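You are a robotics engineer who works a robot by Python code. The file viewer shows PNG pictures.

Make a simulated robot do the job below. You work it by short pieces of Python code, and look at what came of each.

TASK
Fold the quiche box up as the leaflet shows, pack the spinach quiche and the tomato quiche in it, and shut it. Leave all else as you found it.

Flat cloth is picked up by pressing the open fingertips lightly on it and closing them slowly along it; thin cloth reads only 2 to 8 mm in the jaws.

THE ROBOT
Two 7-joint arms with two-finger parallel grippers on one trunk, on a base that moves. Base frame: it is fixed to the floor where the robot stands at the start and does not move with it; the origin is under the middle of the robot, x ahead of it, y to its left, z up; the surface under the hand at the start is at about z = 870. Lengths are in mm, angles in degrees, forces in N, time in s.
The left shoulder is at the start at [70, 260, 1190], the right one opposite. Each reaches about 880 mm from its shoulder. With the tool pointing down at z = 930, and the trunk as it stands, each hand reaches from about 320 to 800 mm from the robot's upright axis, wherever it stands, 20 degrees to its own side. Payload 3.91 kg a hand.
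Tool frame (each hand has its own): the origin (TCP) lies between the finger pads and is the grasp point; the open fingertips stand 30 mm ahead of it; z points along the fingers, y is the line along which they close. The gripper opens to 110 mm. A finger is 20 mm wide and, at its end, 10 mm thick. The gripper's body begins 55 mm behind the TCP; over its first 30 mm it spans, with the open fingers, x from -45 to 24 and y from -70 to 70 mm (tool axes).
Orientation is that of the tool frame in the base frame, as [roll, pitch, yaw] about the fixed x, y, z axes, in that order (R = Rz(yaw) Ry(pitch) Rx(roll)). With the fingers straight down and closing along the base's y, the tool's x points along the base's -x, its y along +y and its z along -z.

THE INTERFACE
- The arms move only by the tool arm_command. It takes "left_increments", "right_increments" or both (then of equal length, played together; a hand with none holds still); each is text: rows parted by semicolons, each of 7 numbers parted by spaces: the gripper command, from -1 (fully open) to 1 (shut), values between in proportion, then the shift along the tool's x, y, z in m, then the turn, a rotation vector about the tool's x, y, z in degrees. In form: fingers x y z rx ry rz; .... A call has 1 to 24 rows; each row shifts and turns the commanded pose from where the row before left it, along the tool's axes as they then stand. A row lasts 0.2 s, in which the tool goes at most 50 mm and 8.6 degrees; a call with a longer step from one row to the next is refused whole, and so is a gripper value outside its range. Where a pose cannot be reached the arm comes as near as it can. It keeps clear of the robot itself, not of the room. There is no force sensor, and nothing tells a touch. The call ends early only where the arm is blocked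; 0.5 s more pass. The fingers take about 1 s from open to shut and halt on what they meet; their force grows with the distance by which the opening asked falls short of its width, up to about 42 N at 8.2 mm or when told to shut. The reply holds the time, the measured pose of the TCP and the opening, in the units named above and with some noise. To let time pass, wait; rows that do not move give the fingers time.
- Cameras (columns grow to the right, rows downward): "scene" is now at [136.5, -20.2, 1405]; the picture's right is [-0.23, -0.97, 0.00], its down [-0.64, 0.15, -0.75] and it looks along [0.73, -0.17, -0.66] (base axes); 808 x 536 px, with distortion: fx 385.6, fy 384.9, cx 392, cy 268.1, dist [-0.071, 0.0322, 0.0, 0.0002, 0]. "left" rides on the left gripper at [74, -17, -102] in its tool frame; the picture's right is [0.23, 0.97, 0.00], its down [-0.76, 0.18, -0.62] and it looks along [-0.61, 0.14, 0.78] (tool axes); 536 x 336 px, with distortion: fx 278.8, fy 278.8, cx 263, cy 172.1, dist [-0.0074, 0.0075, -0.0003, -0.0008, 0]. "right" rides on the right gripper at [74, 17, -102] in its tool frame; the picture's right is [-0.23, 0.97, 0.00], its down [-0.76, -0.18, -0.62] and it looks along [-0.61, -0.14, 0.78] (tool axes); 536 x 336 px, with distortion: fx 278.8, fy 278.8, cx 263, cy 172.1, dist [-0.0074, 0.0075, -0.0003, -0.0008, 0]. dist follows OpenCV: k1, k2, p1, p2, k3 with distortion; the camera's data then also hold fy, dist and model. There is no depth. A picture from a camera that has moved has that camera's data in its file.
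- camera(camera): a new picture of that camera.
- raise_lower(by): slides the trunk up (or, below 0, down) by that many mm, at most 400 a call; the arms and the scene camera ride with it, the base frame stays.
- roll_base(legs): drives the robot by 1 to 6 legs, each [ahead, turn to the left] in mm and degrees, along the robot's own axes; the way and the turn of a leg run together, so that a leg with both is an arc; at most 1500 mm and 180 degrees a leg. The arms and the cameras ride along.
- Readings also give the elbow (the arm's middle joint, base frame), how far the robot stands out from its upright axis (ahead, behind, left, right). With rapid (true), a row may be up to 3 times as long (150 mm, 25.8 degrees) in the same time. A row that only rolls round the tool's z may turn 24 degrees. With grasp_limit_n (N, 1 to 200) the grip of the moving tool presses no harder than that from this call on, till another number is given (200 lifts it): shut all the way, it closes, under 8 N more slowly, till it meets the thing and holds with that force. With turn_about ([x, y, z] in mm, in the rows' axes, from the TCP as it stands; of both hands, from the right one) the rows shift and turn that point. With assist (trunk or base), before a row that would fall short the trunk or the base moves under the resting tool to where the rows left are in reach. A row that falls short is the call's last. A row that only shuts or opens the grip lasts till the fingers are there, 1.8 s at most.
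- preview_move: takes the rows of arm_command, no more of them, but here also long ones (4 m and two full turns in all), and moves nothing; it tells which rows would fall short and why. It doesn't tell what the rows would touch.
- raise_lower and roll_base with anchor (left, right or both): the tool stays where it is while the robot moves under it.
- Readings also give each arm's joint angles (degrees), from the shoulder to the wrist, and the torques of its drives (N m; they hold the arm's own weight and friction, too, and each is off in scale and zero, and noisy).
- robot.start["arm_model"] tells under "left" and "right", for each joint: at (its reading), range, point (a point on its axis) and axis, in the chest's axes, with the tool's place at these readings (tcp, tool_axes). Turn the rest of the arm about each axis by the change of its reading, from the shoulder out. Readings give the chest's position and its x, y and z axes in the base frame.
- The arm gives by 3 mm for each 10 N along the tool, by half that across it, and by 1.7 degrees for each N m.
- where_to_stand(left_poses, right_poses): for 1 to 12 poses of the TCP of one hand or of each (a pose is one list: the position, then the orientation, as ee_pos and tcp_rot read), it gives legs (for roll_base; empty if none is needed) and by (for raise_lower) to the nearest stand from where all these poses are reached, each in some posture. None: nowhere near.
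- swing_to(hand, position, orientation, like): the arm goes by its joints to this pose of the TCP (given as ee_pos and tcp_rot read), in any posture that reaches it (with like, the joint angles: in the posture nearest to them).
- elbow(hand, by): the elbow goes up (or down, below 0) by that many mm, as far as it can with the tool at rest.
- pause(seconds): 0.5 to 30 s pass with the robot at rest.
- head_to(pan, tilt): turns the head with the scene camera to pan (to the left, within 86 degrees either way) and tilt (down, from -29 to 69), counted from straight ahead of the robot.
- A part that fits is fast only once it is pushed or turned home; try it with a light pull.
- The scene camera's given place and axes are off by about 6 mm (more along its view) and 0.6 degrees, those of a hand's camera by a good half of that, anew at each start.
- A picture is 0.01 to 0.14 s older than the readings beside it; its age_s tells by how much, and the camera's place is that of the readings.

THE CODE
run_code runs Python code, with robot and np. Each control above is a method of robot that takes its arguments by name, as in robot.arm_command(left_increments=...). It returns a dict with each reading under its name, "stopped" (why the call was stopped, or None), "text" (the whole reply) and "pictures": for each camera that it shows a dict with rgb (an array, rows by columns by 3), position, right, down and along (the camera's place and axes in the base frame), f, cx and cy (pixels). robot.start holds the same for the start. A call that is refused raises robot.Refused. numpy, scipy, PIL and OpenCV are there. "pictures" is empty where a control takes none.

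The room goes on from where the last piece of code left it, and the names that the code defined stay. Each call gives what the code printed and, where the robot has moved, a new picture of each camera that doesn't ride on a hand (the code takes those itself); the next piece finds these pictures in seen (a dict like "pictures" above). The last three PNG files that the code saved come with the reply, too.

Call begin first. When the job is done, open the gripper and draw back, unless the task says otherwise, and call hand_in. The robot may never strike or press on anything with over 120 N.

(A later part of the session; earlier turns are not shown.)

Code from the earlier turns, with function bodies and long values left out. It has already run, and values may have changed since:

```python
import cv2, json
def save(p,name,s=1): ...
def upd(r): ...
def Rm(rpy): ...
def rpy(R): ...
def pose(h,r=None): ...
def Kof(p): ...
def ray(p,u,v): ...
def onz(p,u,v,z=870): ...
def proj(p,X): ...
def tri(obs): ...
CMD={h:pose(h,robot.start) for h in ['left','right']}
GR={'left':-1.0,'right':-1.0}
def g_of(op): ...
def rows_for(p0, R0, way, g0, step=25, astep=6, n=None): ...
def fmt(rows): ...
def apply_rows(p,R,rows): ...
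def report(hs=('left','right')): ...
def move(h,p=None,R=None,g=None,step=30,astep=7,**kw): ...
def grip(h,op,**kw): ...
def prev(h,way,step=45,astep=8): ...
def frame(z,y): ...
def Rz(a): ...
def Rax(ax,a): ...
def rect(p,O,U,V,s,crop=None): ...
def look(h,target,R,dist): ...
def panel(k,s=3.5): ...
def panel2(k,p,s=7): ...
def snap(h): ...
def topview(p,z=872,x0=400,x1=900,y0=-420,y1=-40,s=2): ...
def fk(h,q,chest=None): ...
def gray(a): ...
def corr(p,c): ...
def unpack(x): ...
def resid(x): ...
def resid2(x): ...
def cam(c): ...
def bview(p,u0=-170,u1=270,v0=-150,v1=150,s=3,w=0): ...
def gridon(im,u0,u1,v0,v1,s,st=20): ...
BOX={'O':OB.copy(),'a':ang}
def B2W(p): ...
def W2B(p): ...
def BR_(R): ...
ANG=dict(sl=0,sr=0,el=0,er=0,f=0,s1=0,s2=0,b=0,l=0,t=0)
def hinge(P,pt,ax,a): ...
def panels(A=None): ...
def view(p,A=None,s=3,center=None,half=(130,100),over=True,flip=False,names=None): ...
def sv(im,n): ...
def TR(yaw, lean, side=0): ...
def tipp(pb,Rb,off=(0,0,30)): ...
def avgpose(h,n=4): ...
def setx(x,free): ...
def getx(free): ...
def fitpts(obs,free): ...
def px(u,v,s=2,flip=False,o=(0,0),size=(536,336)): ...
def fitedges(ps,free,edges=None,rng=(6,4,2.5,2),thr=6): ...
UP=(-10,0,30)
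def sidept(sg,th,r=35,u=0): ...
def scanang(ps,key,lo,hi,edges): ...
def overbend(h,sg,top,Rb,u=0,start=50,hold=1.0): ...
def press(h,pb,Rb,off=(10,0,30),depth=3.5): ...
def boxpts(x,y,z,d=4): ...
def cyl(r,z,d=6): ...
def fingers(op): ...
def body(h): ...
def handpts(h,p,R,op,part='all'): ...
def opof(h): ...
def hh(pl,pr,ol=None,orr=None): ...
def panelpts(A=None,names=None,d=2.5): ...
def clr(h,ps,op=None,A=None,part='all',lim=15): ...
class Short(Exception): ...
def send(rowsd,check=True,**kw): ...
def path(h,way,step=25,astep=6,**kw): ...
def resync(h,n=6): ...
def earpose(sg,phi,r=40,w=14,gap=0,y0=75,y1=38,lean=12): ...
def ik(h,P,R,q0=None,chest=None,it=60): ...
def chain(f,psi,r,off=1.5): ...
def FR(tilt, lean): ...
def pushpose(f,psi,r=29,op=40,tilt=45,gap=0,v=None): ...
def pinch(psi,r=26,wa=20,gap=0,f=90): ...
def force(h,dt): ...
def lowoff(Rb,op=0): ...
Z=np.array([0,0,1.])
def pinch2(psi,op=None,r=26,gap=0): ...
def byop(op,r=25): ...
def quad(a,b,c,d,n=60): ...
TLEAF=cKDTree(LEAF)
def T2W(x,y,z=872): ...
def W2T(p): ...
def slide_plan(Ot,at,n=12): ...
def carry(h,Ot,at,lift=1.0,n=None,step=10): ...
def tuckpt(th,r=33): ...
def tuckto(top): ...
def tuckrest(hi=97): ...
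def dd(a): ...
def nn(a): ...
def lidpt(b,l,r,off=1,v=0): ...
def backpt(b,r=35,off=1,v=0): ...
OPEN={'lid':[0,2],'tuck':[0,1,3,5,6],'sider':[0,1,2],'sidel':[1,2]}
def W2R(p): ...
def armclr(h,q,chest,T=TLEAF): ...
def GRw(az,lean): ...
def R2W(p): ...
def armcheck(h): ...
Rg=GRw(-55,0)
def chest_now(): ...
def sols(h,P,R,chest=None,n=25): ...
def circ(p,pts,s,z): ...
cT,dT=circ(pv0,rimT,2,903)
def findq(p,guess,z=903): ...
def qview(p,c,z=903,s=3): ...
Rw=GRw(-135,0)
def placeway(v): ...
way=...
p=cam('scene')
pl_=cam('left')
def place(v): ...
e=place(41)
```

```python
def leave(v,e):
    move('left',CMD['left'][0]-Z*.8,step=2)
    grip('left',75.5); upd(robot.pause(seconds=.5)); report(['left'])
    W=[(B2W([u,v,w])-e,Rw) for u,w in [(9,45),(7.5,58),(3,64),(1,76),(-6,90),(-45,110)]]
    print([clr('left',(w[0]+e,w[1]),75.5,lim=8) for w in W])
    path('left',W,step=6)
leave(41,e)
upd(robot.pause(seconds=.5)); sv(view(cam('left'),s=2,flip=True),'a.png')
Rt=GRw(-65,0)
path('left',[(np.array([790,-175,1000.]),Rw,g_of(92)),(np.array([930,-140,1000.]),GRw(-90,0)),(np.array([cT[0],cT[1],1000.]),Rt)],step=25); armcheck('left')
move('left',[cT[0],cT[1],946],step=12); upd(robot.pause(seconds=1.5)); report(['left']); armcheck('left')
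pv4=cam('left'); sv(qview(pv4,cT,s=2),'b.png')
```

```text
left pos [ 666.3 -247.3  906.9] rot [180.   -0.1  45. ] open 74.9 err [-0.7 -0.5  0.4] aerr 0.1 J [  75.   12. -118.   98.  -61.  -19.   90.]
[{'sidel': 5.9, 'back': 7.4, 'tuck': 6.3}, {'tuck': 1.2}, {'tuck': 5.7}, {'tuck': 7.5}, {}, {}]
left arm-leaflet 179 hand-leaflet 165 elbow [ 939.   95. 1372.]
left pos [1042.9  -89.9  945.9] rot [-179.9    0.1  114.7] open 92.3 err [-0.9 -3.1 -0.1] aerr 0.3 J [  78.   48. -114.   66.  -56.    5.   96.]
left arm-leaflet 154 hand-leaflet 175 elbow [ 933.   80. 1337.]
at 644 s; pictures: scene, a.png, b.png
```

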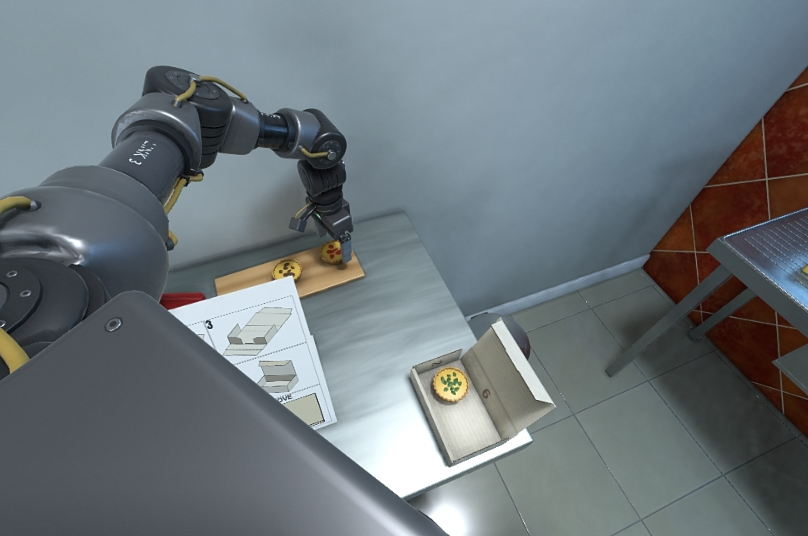

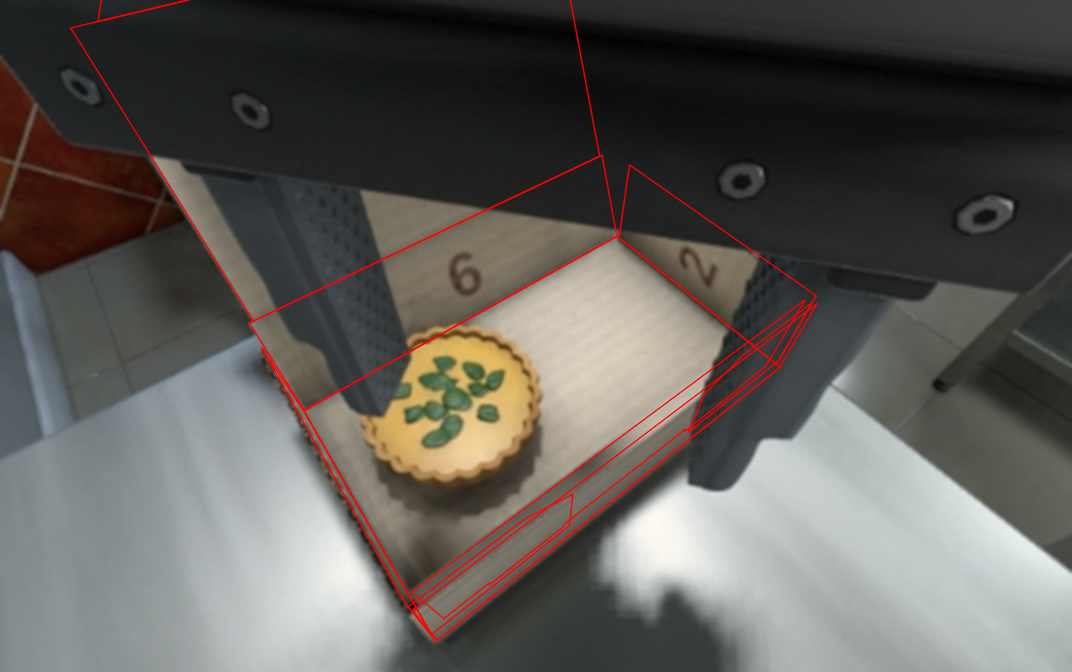

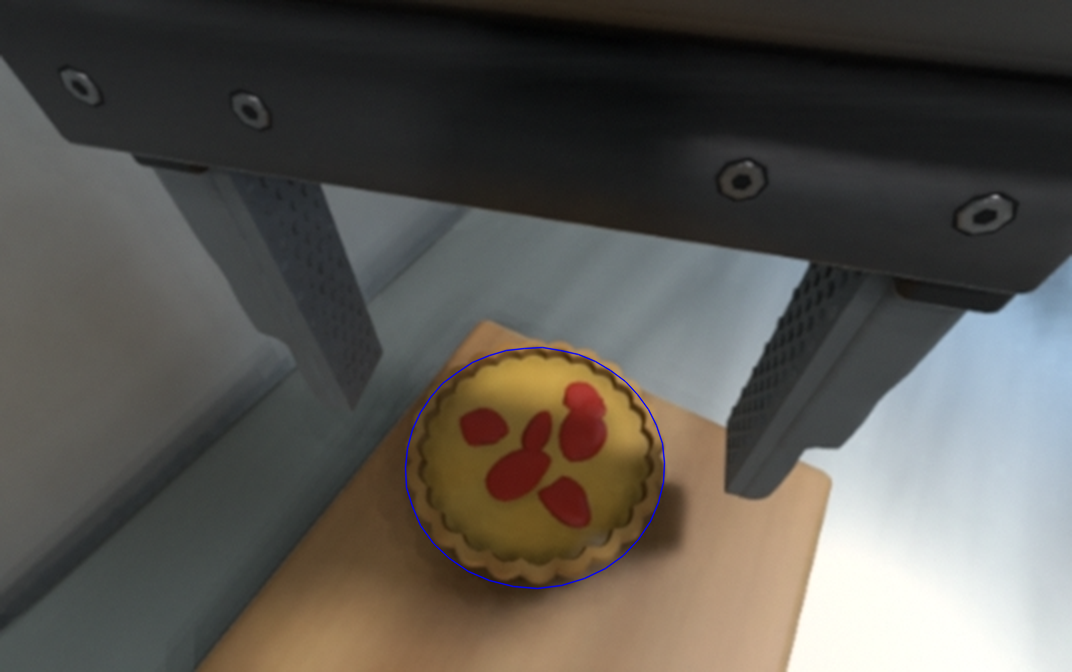

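```python
move('left',[cT[0]+1,cT[1]+1,912],step=8); upd(robot.pause(seconds=.5)); report(['left'])
p=cam('left'); sv(qview(p,cT,s=2),'a.png')
hsv=cv2.cvtColor(p['rgb'],cv2.COLOR_RGB2HSV); m=(hsv[...,0]>=17)&(hsv[...,0]<=30)&(hsv[...,1]>150); yy,xx=np.nonzero(m); c=onz(p,np.median(xx),np.median(yy),902); print('filling centre',c,cT)
if np.linalg.norm(c[:2]-cT)<9:
    grip('left',0,grasp_limit_n=7); upd(robot.pause(seconds=1.5)); zg=avgpose('left',3)[0][2]; report(['left'])
    move('left',CMD['left'][0]+Z*30,step=6); upd(robot.pause(seconds=1)); report(['left'])
    p=cam('left'); t_,_=pose('left'); sv(qview(p,t_,z=903+t_[2]-zg,s=2),'b.png')
```

```text
left pos [1044.3  -87.8  911.6] rot [-179.9    0.1  114.7] open 92.3 err [-0.5 -2.  -0.4] aerr 0.3 J [  74.   45. -116.   61.  -52.    7.   95.]
filling centre [1041.7  -79.8  902. ] [1043.8  -86.8]
left pos [1046.   -88.8  911.5] rot [-179.9    0.   114.7] open 68.1 err [ 1.2 -3.  -0.5] aerr 0.3 J [  74.   45. -116.   60.  -52.    8.   95.]
left pos [1046.7  -87.4  942.1] rot [-179.9    0.   114.7] open 68.1 err [ 1.9 -1.6  0.1] aerr 0.3 J [  78.   48. -115.   65.  -56.    6.   96.]
at 654 s; pictures: scene, a.png, b.png
```

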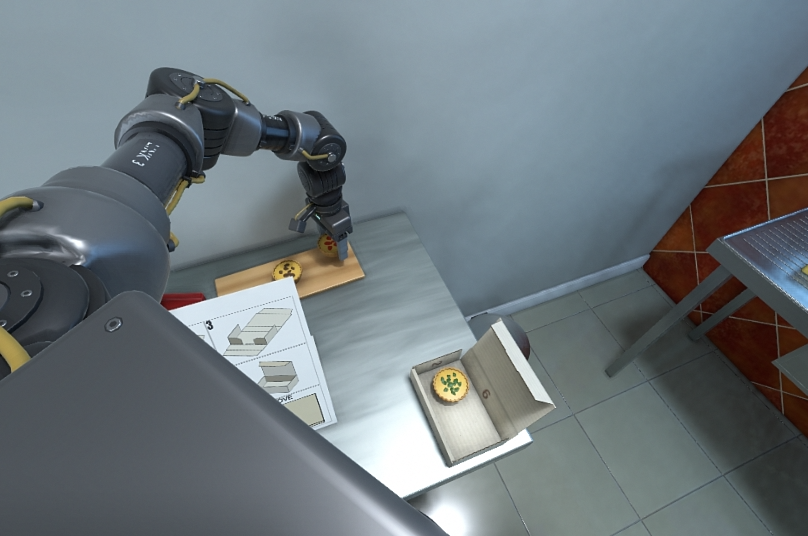

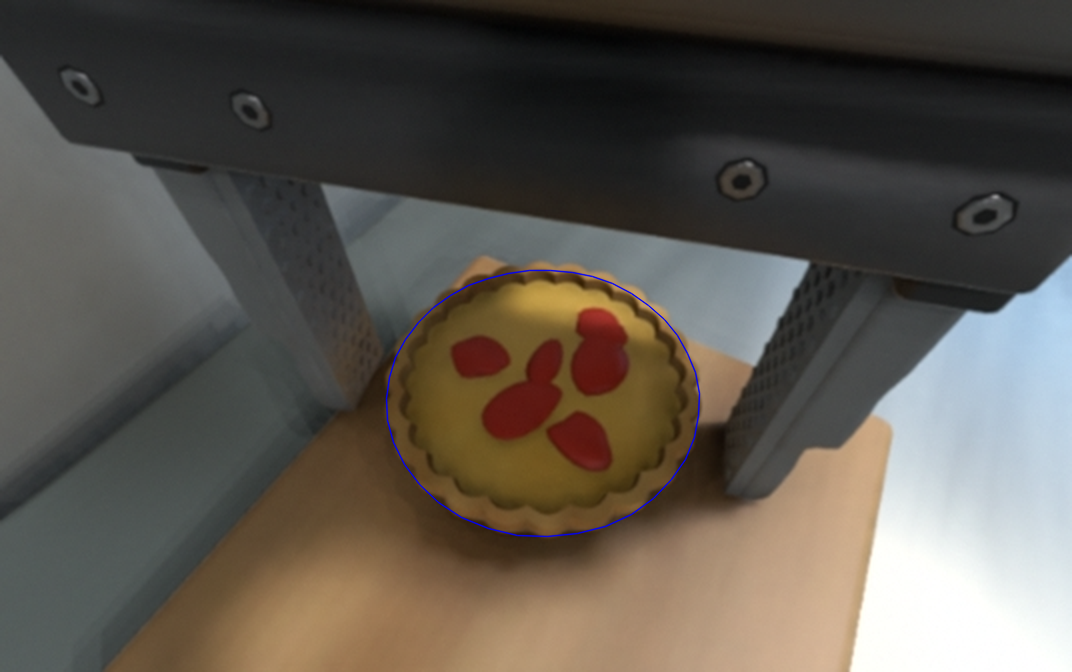

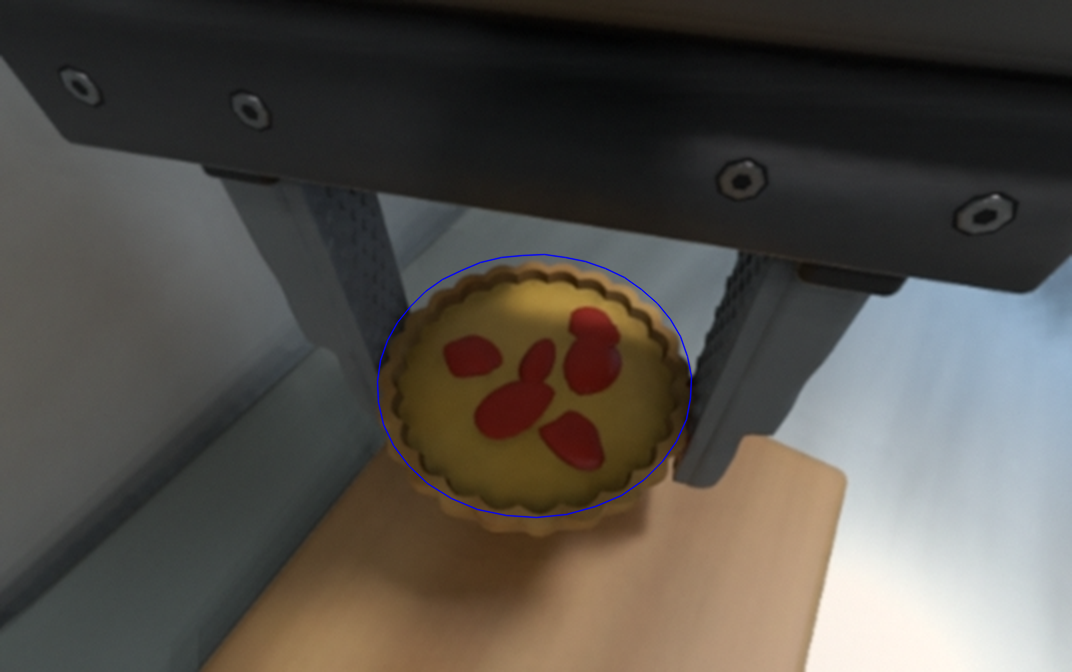

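```python
way=[(np.array([1030,-100,985.]),Rt),(np.array([930,-140,985.]),GRw(-90,0)),(np.array([790,-175,985.]),Rw),(B2W([-45,40,105]),Rw),(B2W([-40,-40,102]),Rw)]
path('left',way,step=18,astep=5); armcheck('left')
e=place(-40)
```

```text
left arm-leaflet 158 hand-leaflet 159 elbow [ 802. -168. 1315.]
err [-0.3  0.4  1.5]
at [  3.1 -40.5  52.5]
at [ 10.6 -40.9  35.9] err [-1.3 -0.9  0.8]
at 670 s; pictures: scene, a.png, b.png
```

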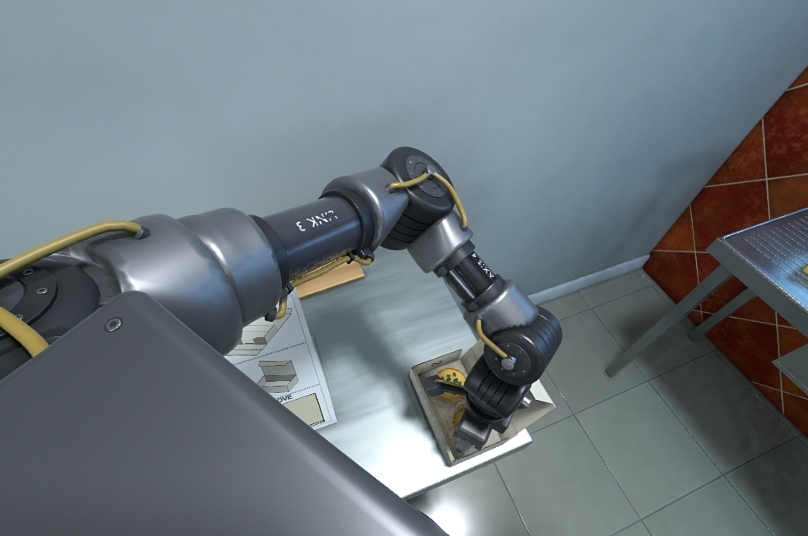

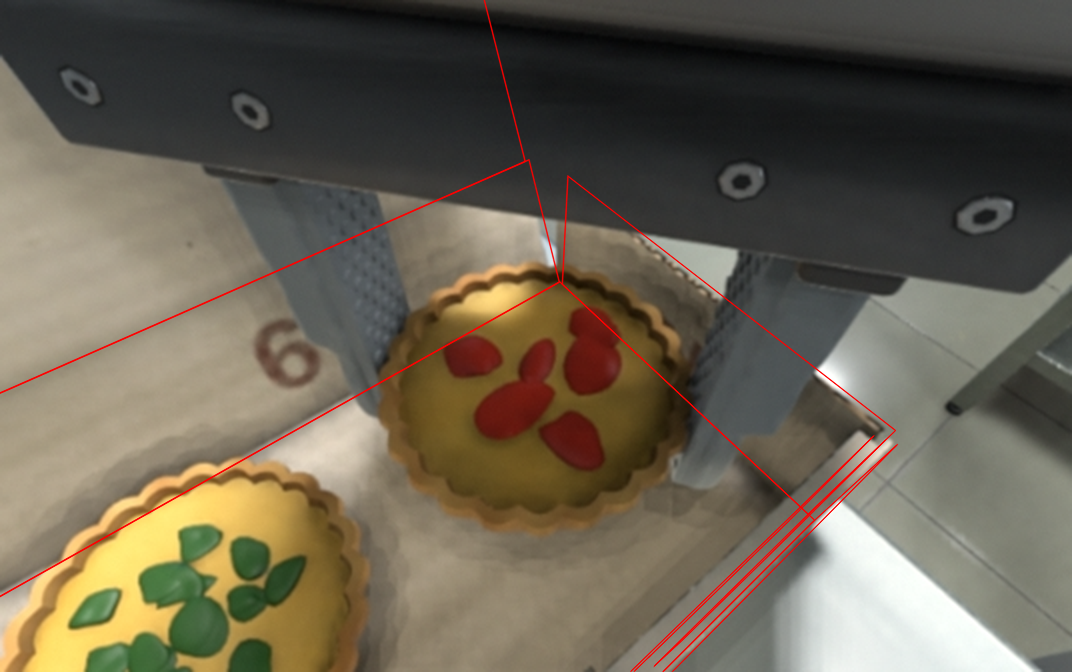

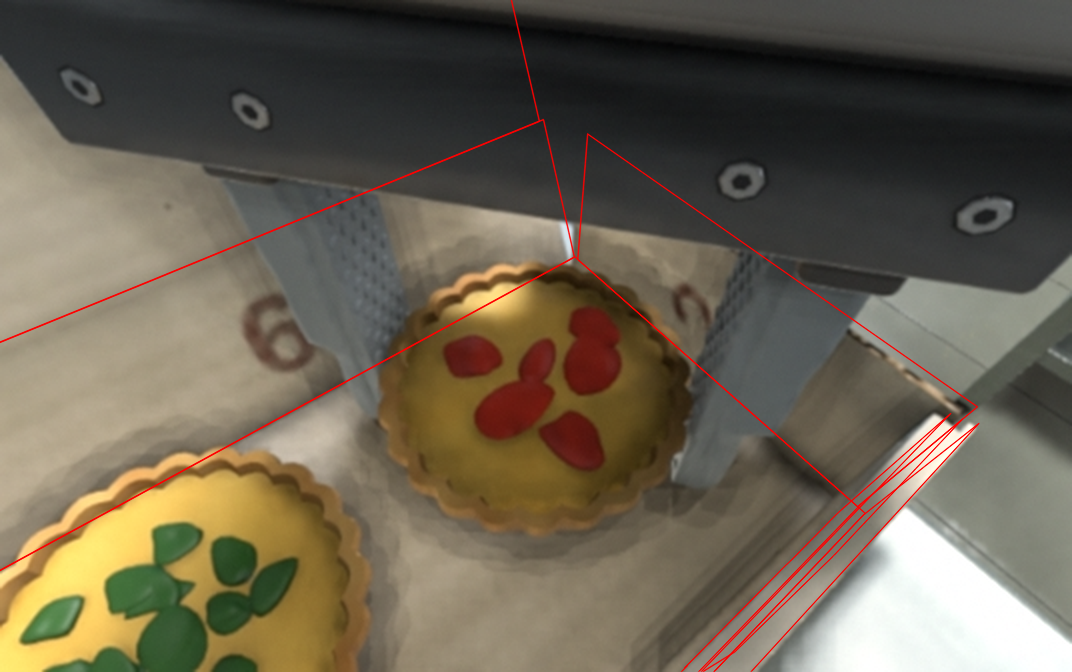

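```python
move('left',CMD['left'][0]-Z*.7,step=2)
leave(-40.5,e)
path('left',[(B2W([-70,0,130]),GRw(-100,10),g_of(110))],step=20); upd(robot.pause(seconds=1))
pl_=cam('left'); sv(view(pl_,s=3,flip=True),'a.png')
path('left',[(np.array([760,-170,1200.]),GRw(-95,0))],step=30); report()
p=cam('scene'); sv(view(p,center=(30,0,40),half=(100,100),s=5),'b.png')
```

```text
left pos [ 586.3 -257.2  904.7] rot [180.    0.   44.9] open 75.2 err [-0.4 -1.6 -0.9] aerr 0.1 J [  72.    2. -118.   98.  -64.  -22.  100.]
[{'sider': 6.4, 'back': 7.5, 'tuck': 6.4}, {'tuck': 1.0}, {'tuck': 3.9}, {'tuck': 5.8}, {}, {}]
left pos [ 757.4 -171.5 1199.5] rot [179.9   0.   84.8] open 110.1 err [-2.6 -1.5 -0.5] aerr 0.2 J [ 116.   34. -114.  131.  -70.   10.  139.]
right pos [ 402.2 -520.  1346. ] rot [-179.7   -0.2  175.2] open 110.1 err [-0.3  0.4 -0.9] aerr 0.2 J [ 139.   36. -120.  118.  -73.   34.  122.]
crop origin 372 297 scale 5
at 681 s; pictures: scene, a.png, b.png
```

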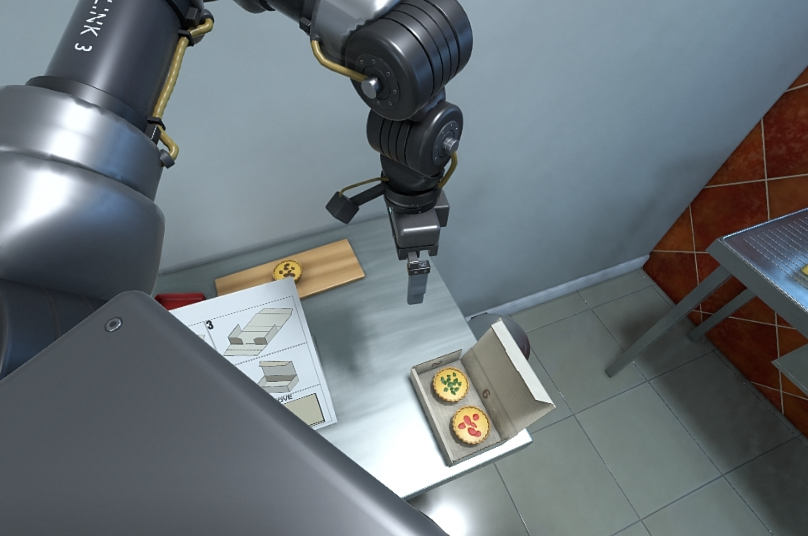

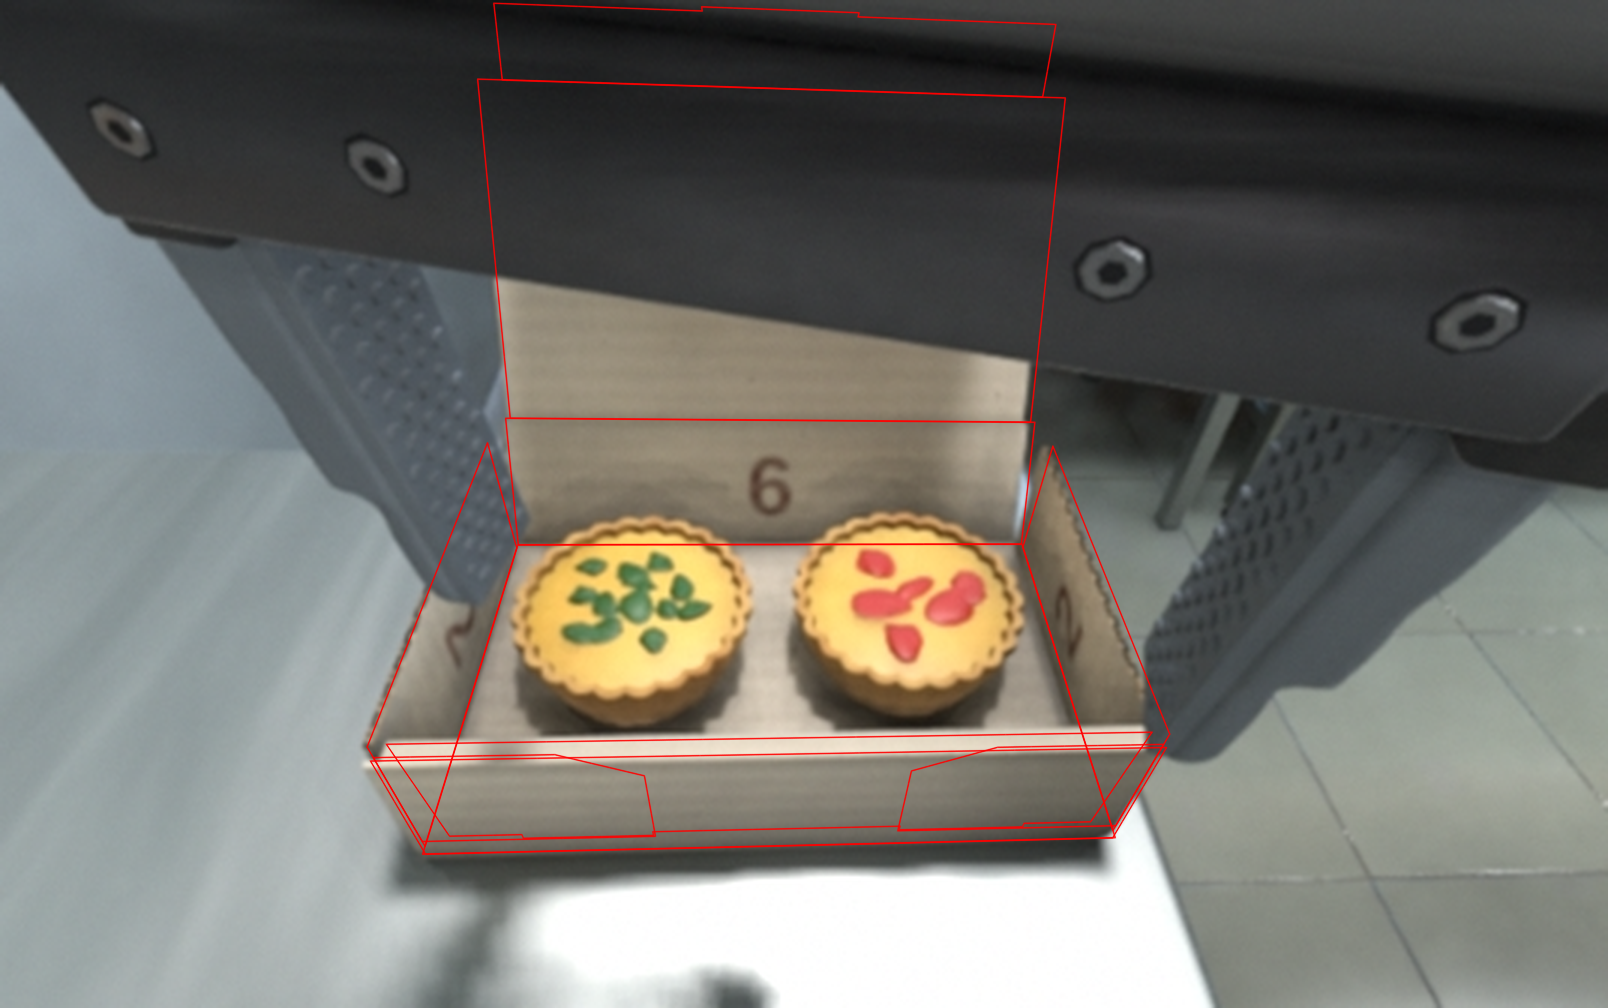

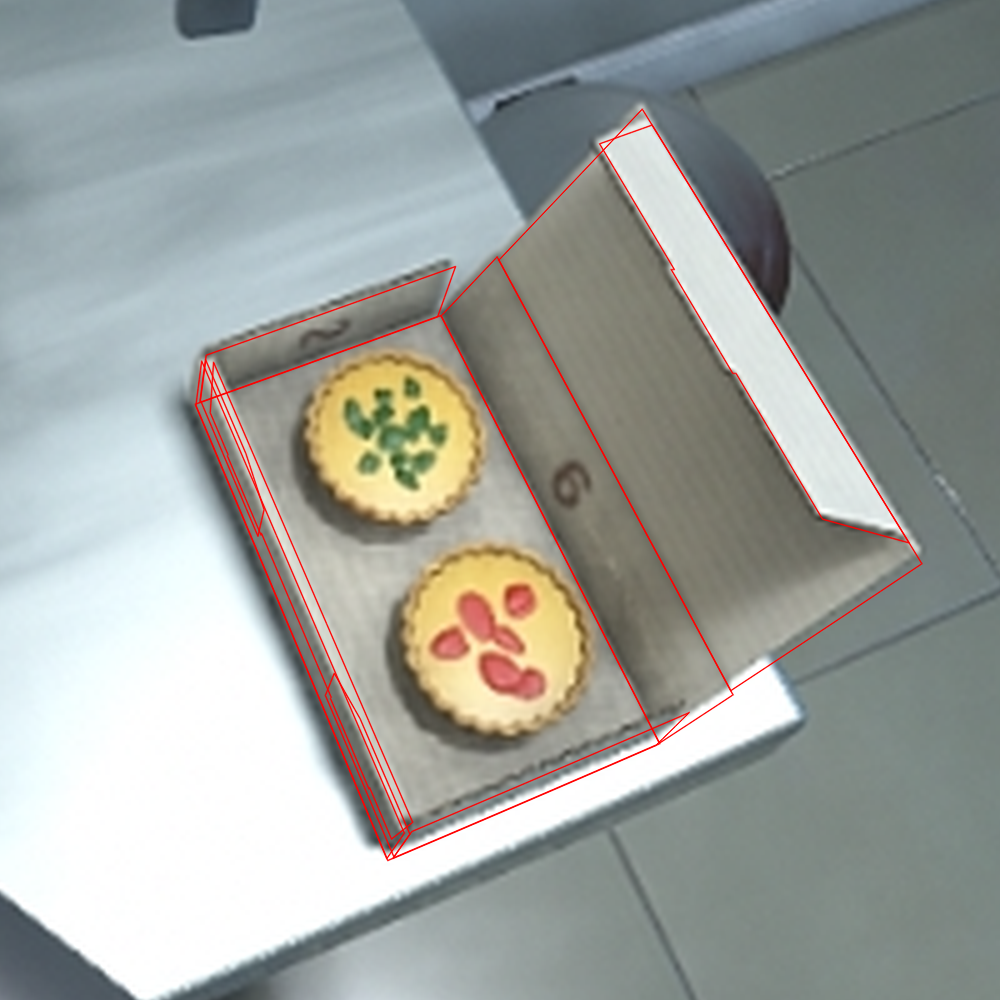

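```python
path('left',[(np.array([780,-200,1340.]),GRw(-95,0))],step=30)
r=upd(robot.roll_base(legs=[[0,94.5],[-394,0],[0,-39.5]])); print(r['stopped'],r['robot x, y, heading'],r['left_ee_pos'],r['right_ee_pos'])
```

```text
None [30.8, -283.8, 3.9] [465.7, -33.1, 1339.7] [498.8, -524.0, 1346.8]
at 692 s; pictures: scene
```

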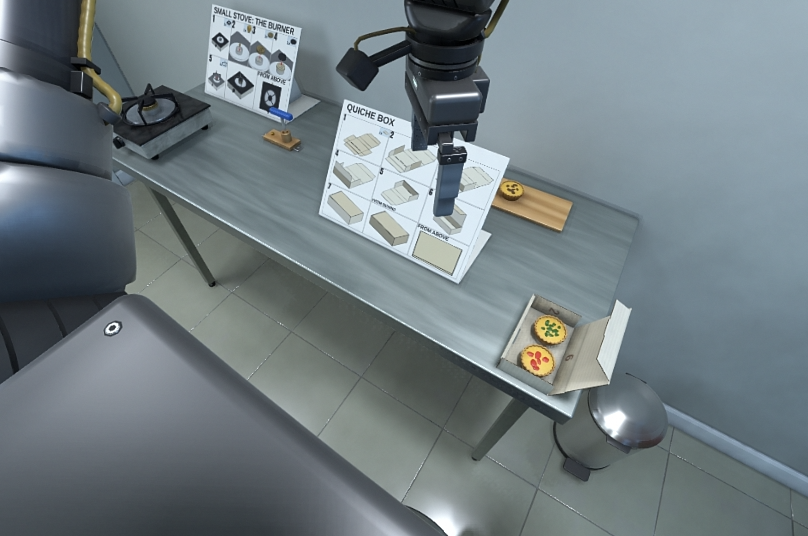

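```python
r=upd(robot.raise_lower(by=-215)); upd(robot.head_to(pan=0,tilt=46)); resync('left'); resync('right'); report()
p=cam('scene'); fitedges([p],['x','y','a','b','l','t'],OPEN,rng=(4,3,2)); sv(view(p,center=(40,0,60),half=(100,100),s=5),'a.png')
U=Rz(BOX['a'])[:,0]; V=Rz(BOX['a'])[:,1]
DN=(10,0,30)
def lidpose(A,b=90,gap=0,r=78,lean=45):
    Rb=TR(180,lean)
    if A<=180-lean: return tipp(lidpt(b,A-b,r,1+gap),Rb,UP)
    return tipp(lidpt(b,A-b,r-20,1+gap),Rb,DN)
def stoppose(u=-55.5,w=36,lean=30): return tipp([u,0,w],TR(0,lean),UP)
for A in (90,110,130,142):
    print(A,clr('left',stoppose(),30,dict(b=90,l=A-90,t=79),lim=25),hh(stoppose(),lidpose(A),30,20),clr('right',lidpose(A),20,dict(b=90,l=A-90,t=79),'b',lim=25))
for A in (142,155,170): print(A,hh(stoppose(-44,48,3),lidpose(A),30,20),clr('left',stoppose(-44,48,3),30,dict(b=85,l=A-85,t=100),'b',lim=30))
print(TLEAF.query(handpts('left',*stoppose(),30))[0].min())
print(prev('left',[stoppose(-80,100),stoppose(),stoppose(-70,50,3),stoppose(-44,48,3)]))
print(prev('right',[lidpose(67,67,30),lidpose(67,67),lidpose(90),lidpose(135),lidpose(180)]))
```

```text
left pos [ 465.2  -32.3 1124.9] rot [179.9   0.  138.3] open 110.1 err [-0.   0.1  0.1] aerr 0.0 J [ 136.   31. -117.  119.  -70.   33.  129.]
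right pos [ 499.  -524.1 1131.5] rot [-179.6    0.  -131.1] open 110.1 err [ 0. -0.  0.] aerr 0.0 J [ 138.   36. -120.  118.  -73.   34.  122.]
edgefit {'x': np.float64(625.0), 'y': np.float64(-241.8), 'a': np.float64(-84.3), 'b': np.float64(66.7), 'l': np.float64(0.5), 't': np.float64(73.4)} n 138 inl 120
crop origin 311 166 scale 5
90 {'earl': 7.9, 'earr': 7.9, 'inner': 5.5, 'front': 1.5} 131.9 {}
110 {'earl': 7.9, 'earr': 7.9, 'inner': 5.5, 'front': 1.5} 106.5 {}
130 {'earl': 7.9, 'earr': 7.9, 'inner': 5.5, 'front': 1.5} 86.3 {}
142 {'earl': 7.9, 'earr': 7.9, 'inner': 5.5, 'front': 1.5, 'tuck': 16.4} 72.9 {}
142 41.2 {'lid': 29.5, 'tuck': 29.5}
155 33.5 {}
170 28.0 {}
79.8741550099237
every row is in reach
every row is in reach
at 703 s; pictures: scene, a.png
```

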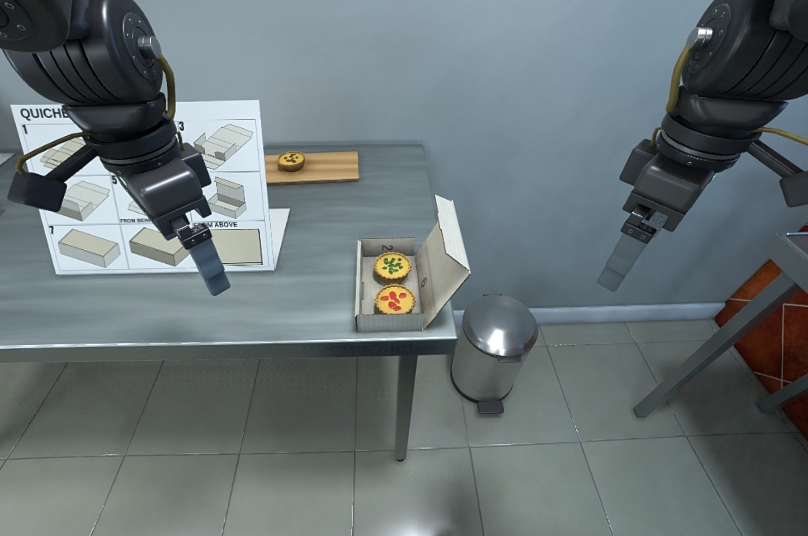

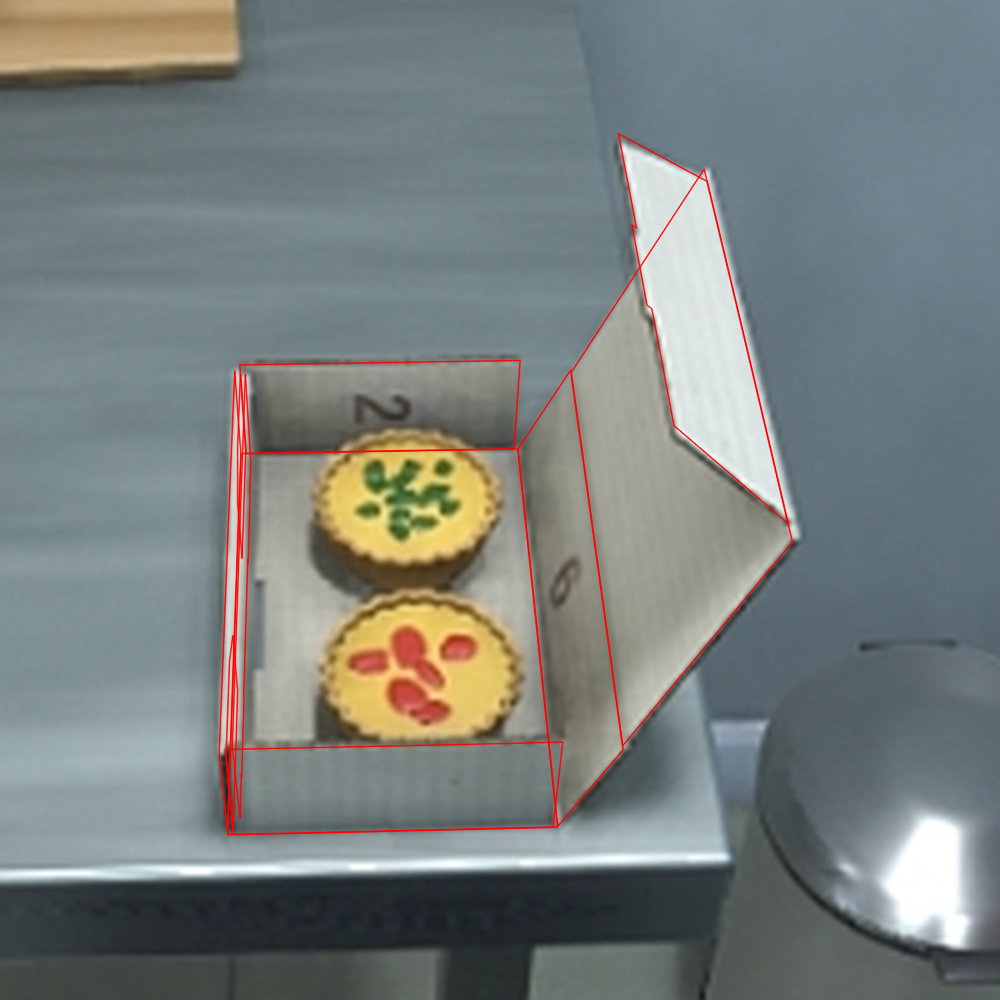

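```python
ANG.update(t=76,f=88)
path('left',[(*stoppose(-85,110),g_of(30))],step=30,grasp_limit_n=200); path('left',[stoppose(-75,37),stoppose(-62,37)],step=12)
p,_=avgpose('left',3); eL=p-CMD['left'][0]; print('eL',eL); ps=stoppose(-58.5,37); move('left',ps[0]-eL,step=3)
a0=lidpose(67,67,45); path('right',[(a0[0]+Z*60+U*30,a0[1],g_of(20)),a0,lidpose(67,67,8)],step=25)
p,_=avgpose('right',3); eR=p-CMD['right'][0]; print('eR',eR)
def cR(ps): return (ps[0]-eR,ps[1])
W=[cR(lidpose(A,b)) for A,b in [(67,67),(73,71),(79,75),(85,79),(91,83),(97,86),(103,88),(109,89),(115,89),(121,89),(127,89),(133,89),(138,89),(141,89)]]
path('right',W,step=6); report()
ANG.update(b=89,l=52); p=cam('scene'); sv(view(p,center=(0,0,60),half=(100,100),s=5),'a.png'); sv(view(cam('left'),s=2,flip=True),'b.png')
```

```text
eL [ 1.3  1.1 -0.4]
eR [-0.   0.1 -0. ]
left pos [ 617.3 -159.9  930.6] rot [-179.9   30.2   95.9] open 29.9 err [1.7 1.3 0.2] aerr 0.3 J [ 101.   23. -118.   88.  -36.   21.   75.]
right pos [ 627.7 -268.4  980.8] rot [179.5  44.9 -84.9] open 19.8 err [ 0.2 -2.1 -0.8] aerr 0.4 J [  98.   22. -111.   85.  -29.   27.   75.]
crop origin 287 167 scale 5
at 721 s; pictures: scene, a.png, b.png
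```

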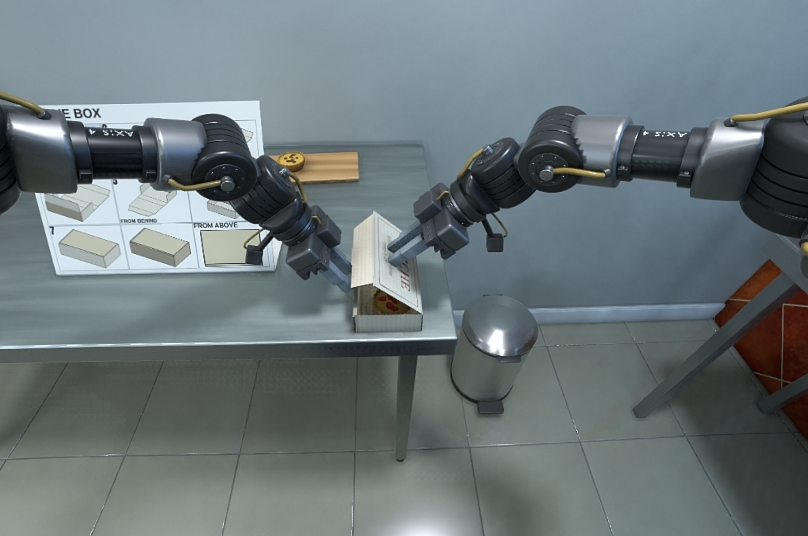

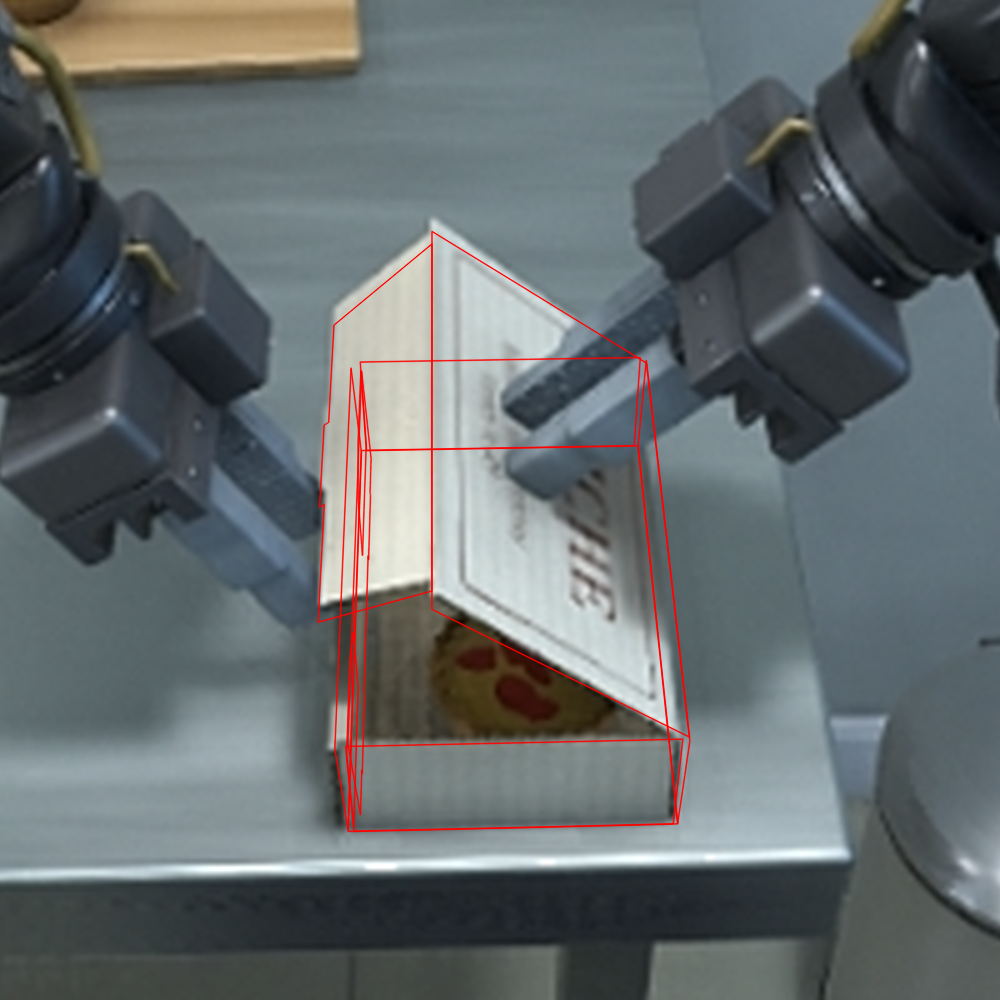

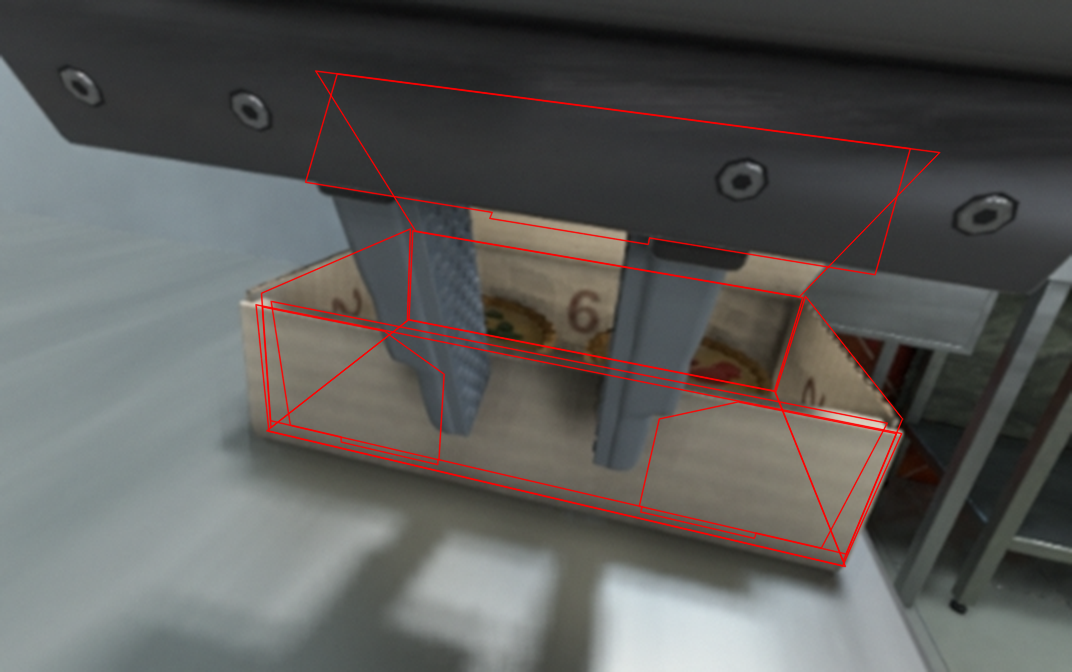

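```python
o=(287,167); P5=lambda u,v:px(u,v,5,False,o)
pl_=cam('left')
fitpts([(p,'sider',3,P5(338,747)),(p,'sider',2,P5(676,738)),(p,'sider',0,P5(343,829)),(p,'sider',1,P5(672,822)),(p,'lid',1,P5(432,222)),(p,'lid',2,P5(431,594)),(p,'tuck',1,P5(336,308)),(p,'tuck',6,P5(320,604)),
 (pl_,'front',1,px(243,302,2,True)),(pl_,'front',2,px(902,432,2,True))],['x','y','a','l','t'])
U=Rz(BOX['a'])[:,0]; V=Rz(BOX['a'])[:,1]
print(panels()['tuck'][[0,1,3]], 'left tip',W2B(pose('left')[0]+pose('left')[1]@UP),'right tip',W2B(pose('right')[0]+pose('right')[1]@DN))
for ps in (stoppose(-75,40),stoppose(-75,50,3),stoppose(-62,50,3),stoppose(-45,50,3)): print(clr('left',ps,30,part='b',lim=30),clr('left',ps,30,part='f',lim=10),hh(ps,CMD['right']))
```

```text
fit {'x': np.float64(626.0), 'y': np.float64(-239.1), 'a': np.float64(-84.1), 'l': np.float64(48.6), 't': np.float64(77.3)} res [ 0.  -0.7 -0.2 -0.6  0.8 -0.1 -1.3 -0.4  0.4 -0.7  1.2  0.3 -0.6  0.4
 -0.3  0.5 -1.2 -2.4  0.8 -2.5]
[[-19.8  80.  113.1]
 [-55.9  68.5  87.9]
 [-57.5  19.   86.8]] left tip [-55.9  -0.5  37.7] right tip [15.2 -1.4 80.5]
{} {} 91.7
{} {} 71.8
{} {'front': 8.8, 'tuck': 6.5} 62.6
{'lid': 27.4, 'tuck': 27.4} {'inner': 5.6, 'front': 5.5, 'tuck': 0.2} 46.1
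at 721 s; pictures: none, as the robot has not moved
```

```python
def both(Wl,Wr,**kw):
    rl=[];rr=[];pl,Rl_=CMD['left'];pr,Rr_=CMD['right']
    for a,b in zip(Wl,Wr):
        r1,pl,Rl_=rows_for(pl,Rl_,[(a[0],a[1],GR['left'])],0,n=1); r2,pr,Rr_=rows_for(pr,Rr_,[(b[0],b[1],GR['right'])],0,n=1); rl+=r1;rr+=r2
    return send({'left':rl,'right':rr},**kw)
def cL(ps): return (ps[0]-eL,ps[1])
def tipat(A,b,u):
    H=lidpt(b,A-b,101,0); a=np.degrees(np.arccos(np.clip((H[0]-u)/45,-1,1))); return H[2]-45*np.sin(np.radians(a)),180+a-A
for A in (138,142,146,150,154,158,162): print(A,np.array(tipat(A,88,-44)))
eR=pose('right')[0]-CMD['right'][0]; eL=pose('left')[0]-CMD['left'][0]
path('left',[cL(stoppose(-70,40)),cL(stoppose(-72,58,3))],step=8)
path('right',[cR(lidpose(A,89,r=75)) for A in (140,143)],step=5)
path('left',[cL(stoppose(-60,60,3)),cL(stoppose(-52,55,3)),cL(stoppose(-45,52,3))],step=3); report()
ANG.update(b=88,l=55,t=100); p=cam('scene'); sv(view(p,center=(0,0,60),half=(100,100),s=5),'a.png'); sv(view(cam('left'),s=2,flip=True),'b.png')
```

```text
138 [73.8 99. ]
142 [ 65.8 101.6]
146 [ 58.3 103.4]
150 [ 51.1 104.4]
154 [ 44.1 104.7]
158 [ 37.2 104.4]
162 [ 30.3 103.5]
left pos [ 618.4 -182.6  954. ] rot [-180.     3.    96.1] open 30.0 err [-0.1  1.5  0.7] aerr 0.2 J [ 110.    2. -126.   78.  -56.   28.   81.]
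right pos [ 629.8 -263.1  980.1] rot [179.5  45.  -84.4] open 19.9 err [ 1.4 -0.7  1.1] aerr 0.4 J [  98.   22. -111.   84.  -29.   28.   75.]
crop origin 286 165 scale 5
at 726 s; pictures: scene, a.png, b.png
```

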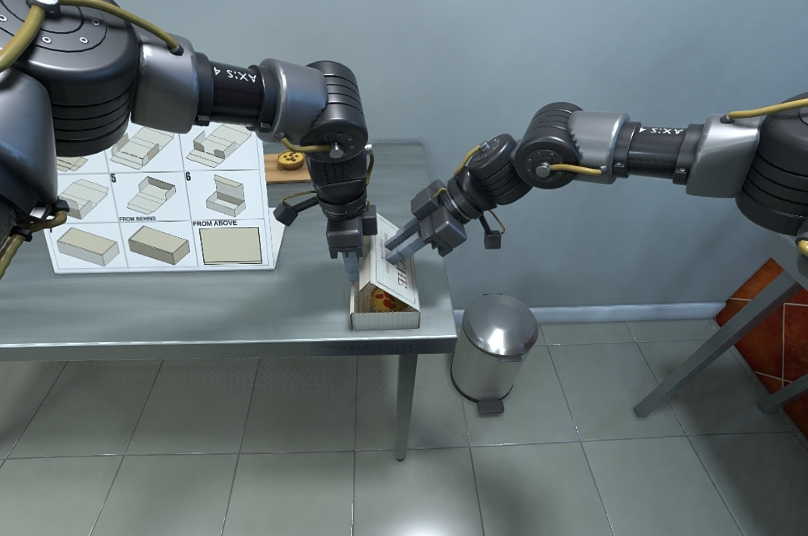

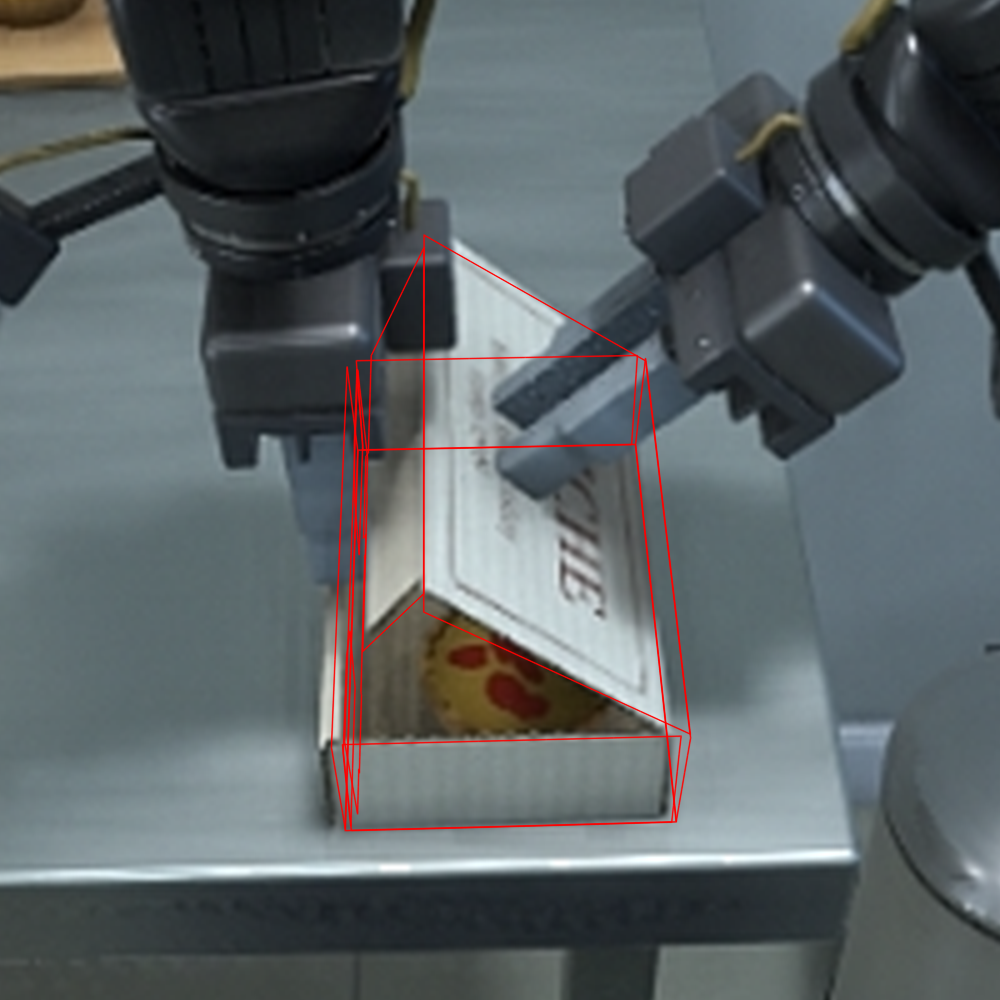

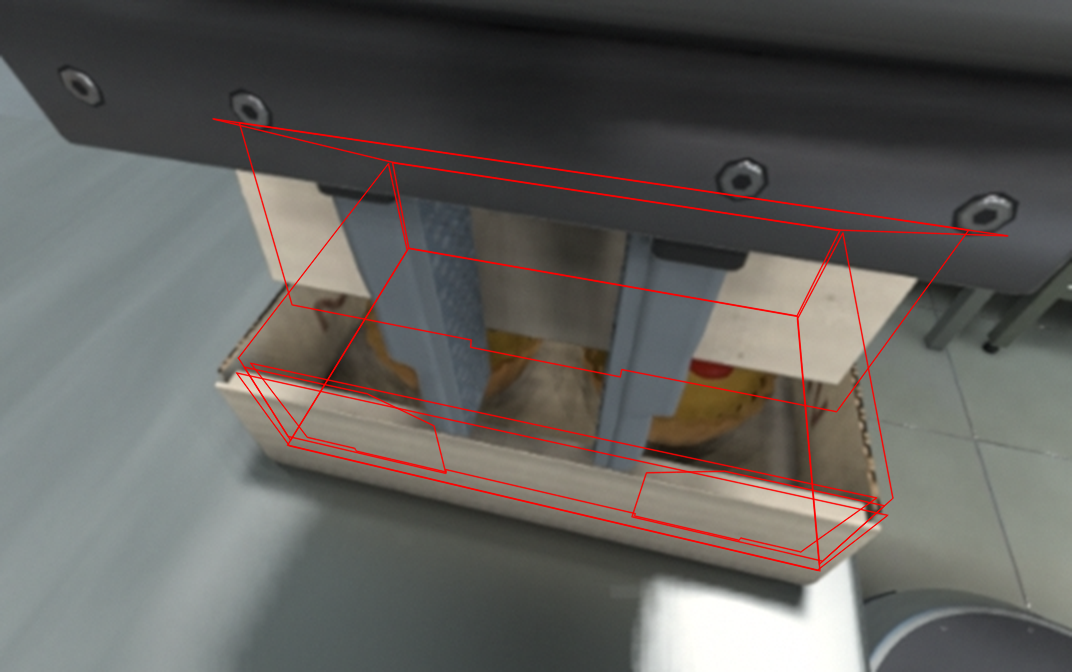

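```python
o=(286,165); pl_=cam('left')
fitpts([(p,'sider',3,P5(329,745)),(p,'sider',2,P5(667,736)),(p,'sider',0,P5(335,824)),(p,'sider',1,P5(664,818)),(p,'lid',2,P5(420,576)),(p,'tuck',6,P5(366,630)),
 (pl_,'front',1,px(219,384,2,True)),(pl_,'front',2,px(879,524,2,True)),(pl_,'tuck',1,px(272,279,2,True)),(pl_,'tuck',6,px(838,384,2,True))],['x','y','a','l','t'])
U=Rz(BOX['a'])[:,0]; V=Rz(BOX['a'])[:,1]
print(panels()['tuck'][[0,1,3]], 'left tip',W2B(pose('left')[0]+pose('left')[1]@UP),'right tip',W2B(pose('right')[0]+pose('right')[1]@DN))
sv(view(p,center=(0,0,60),half=(100,100),s=5),'a.png'); sv(view(cam('right'),s=2,flip=True),'b.png')
```

```text
fit {'x': np.float64(628.4), 'y': np.float64(-234.8), 'a': np.float64(-83.7), 'l': np.float64(49.5), 't': np.float64(103.4)} res [ 0.4 -1.4  0.3 -1.7  1.1 -0.  -0.8 -0.8  2.4  2.2 -0.2 -0.5  0.1  0.3
  0.2 -1.  -0.4 -0.2 -0.3  0. ]
[[-18.9  80.  113.2]
 [-40.3  68.5  74.7]
 [-41.3  19.   72.9]] left tip [-41.4  -4.2  52.6] right tip [14.1 -1.8 79.8]
crop origin 283 164 scale 5
at 726 s; pictures: a.png, b.png
```

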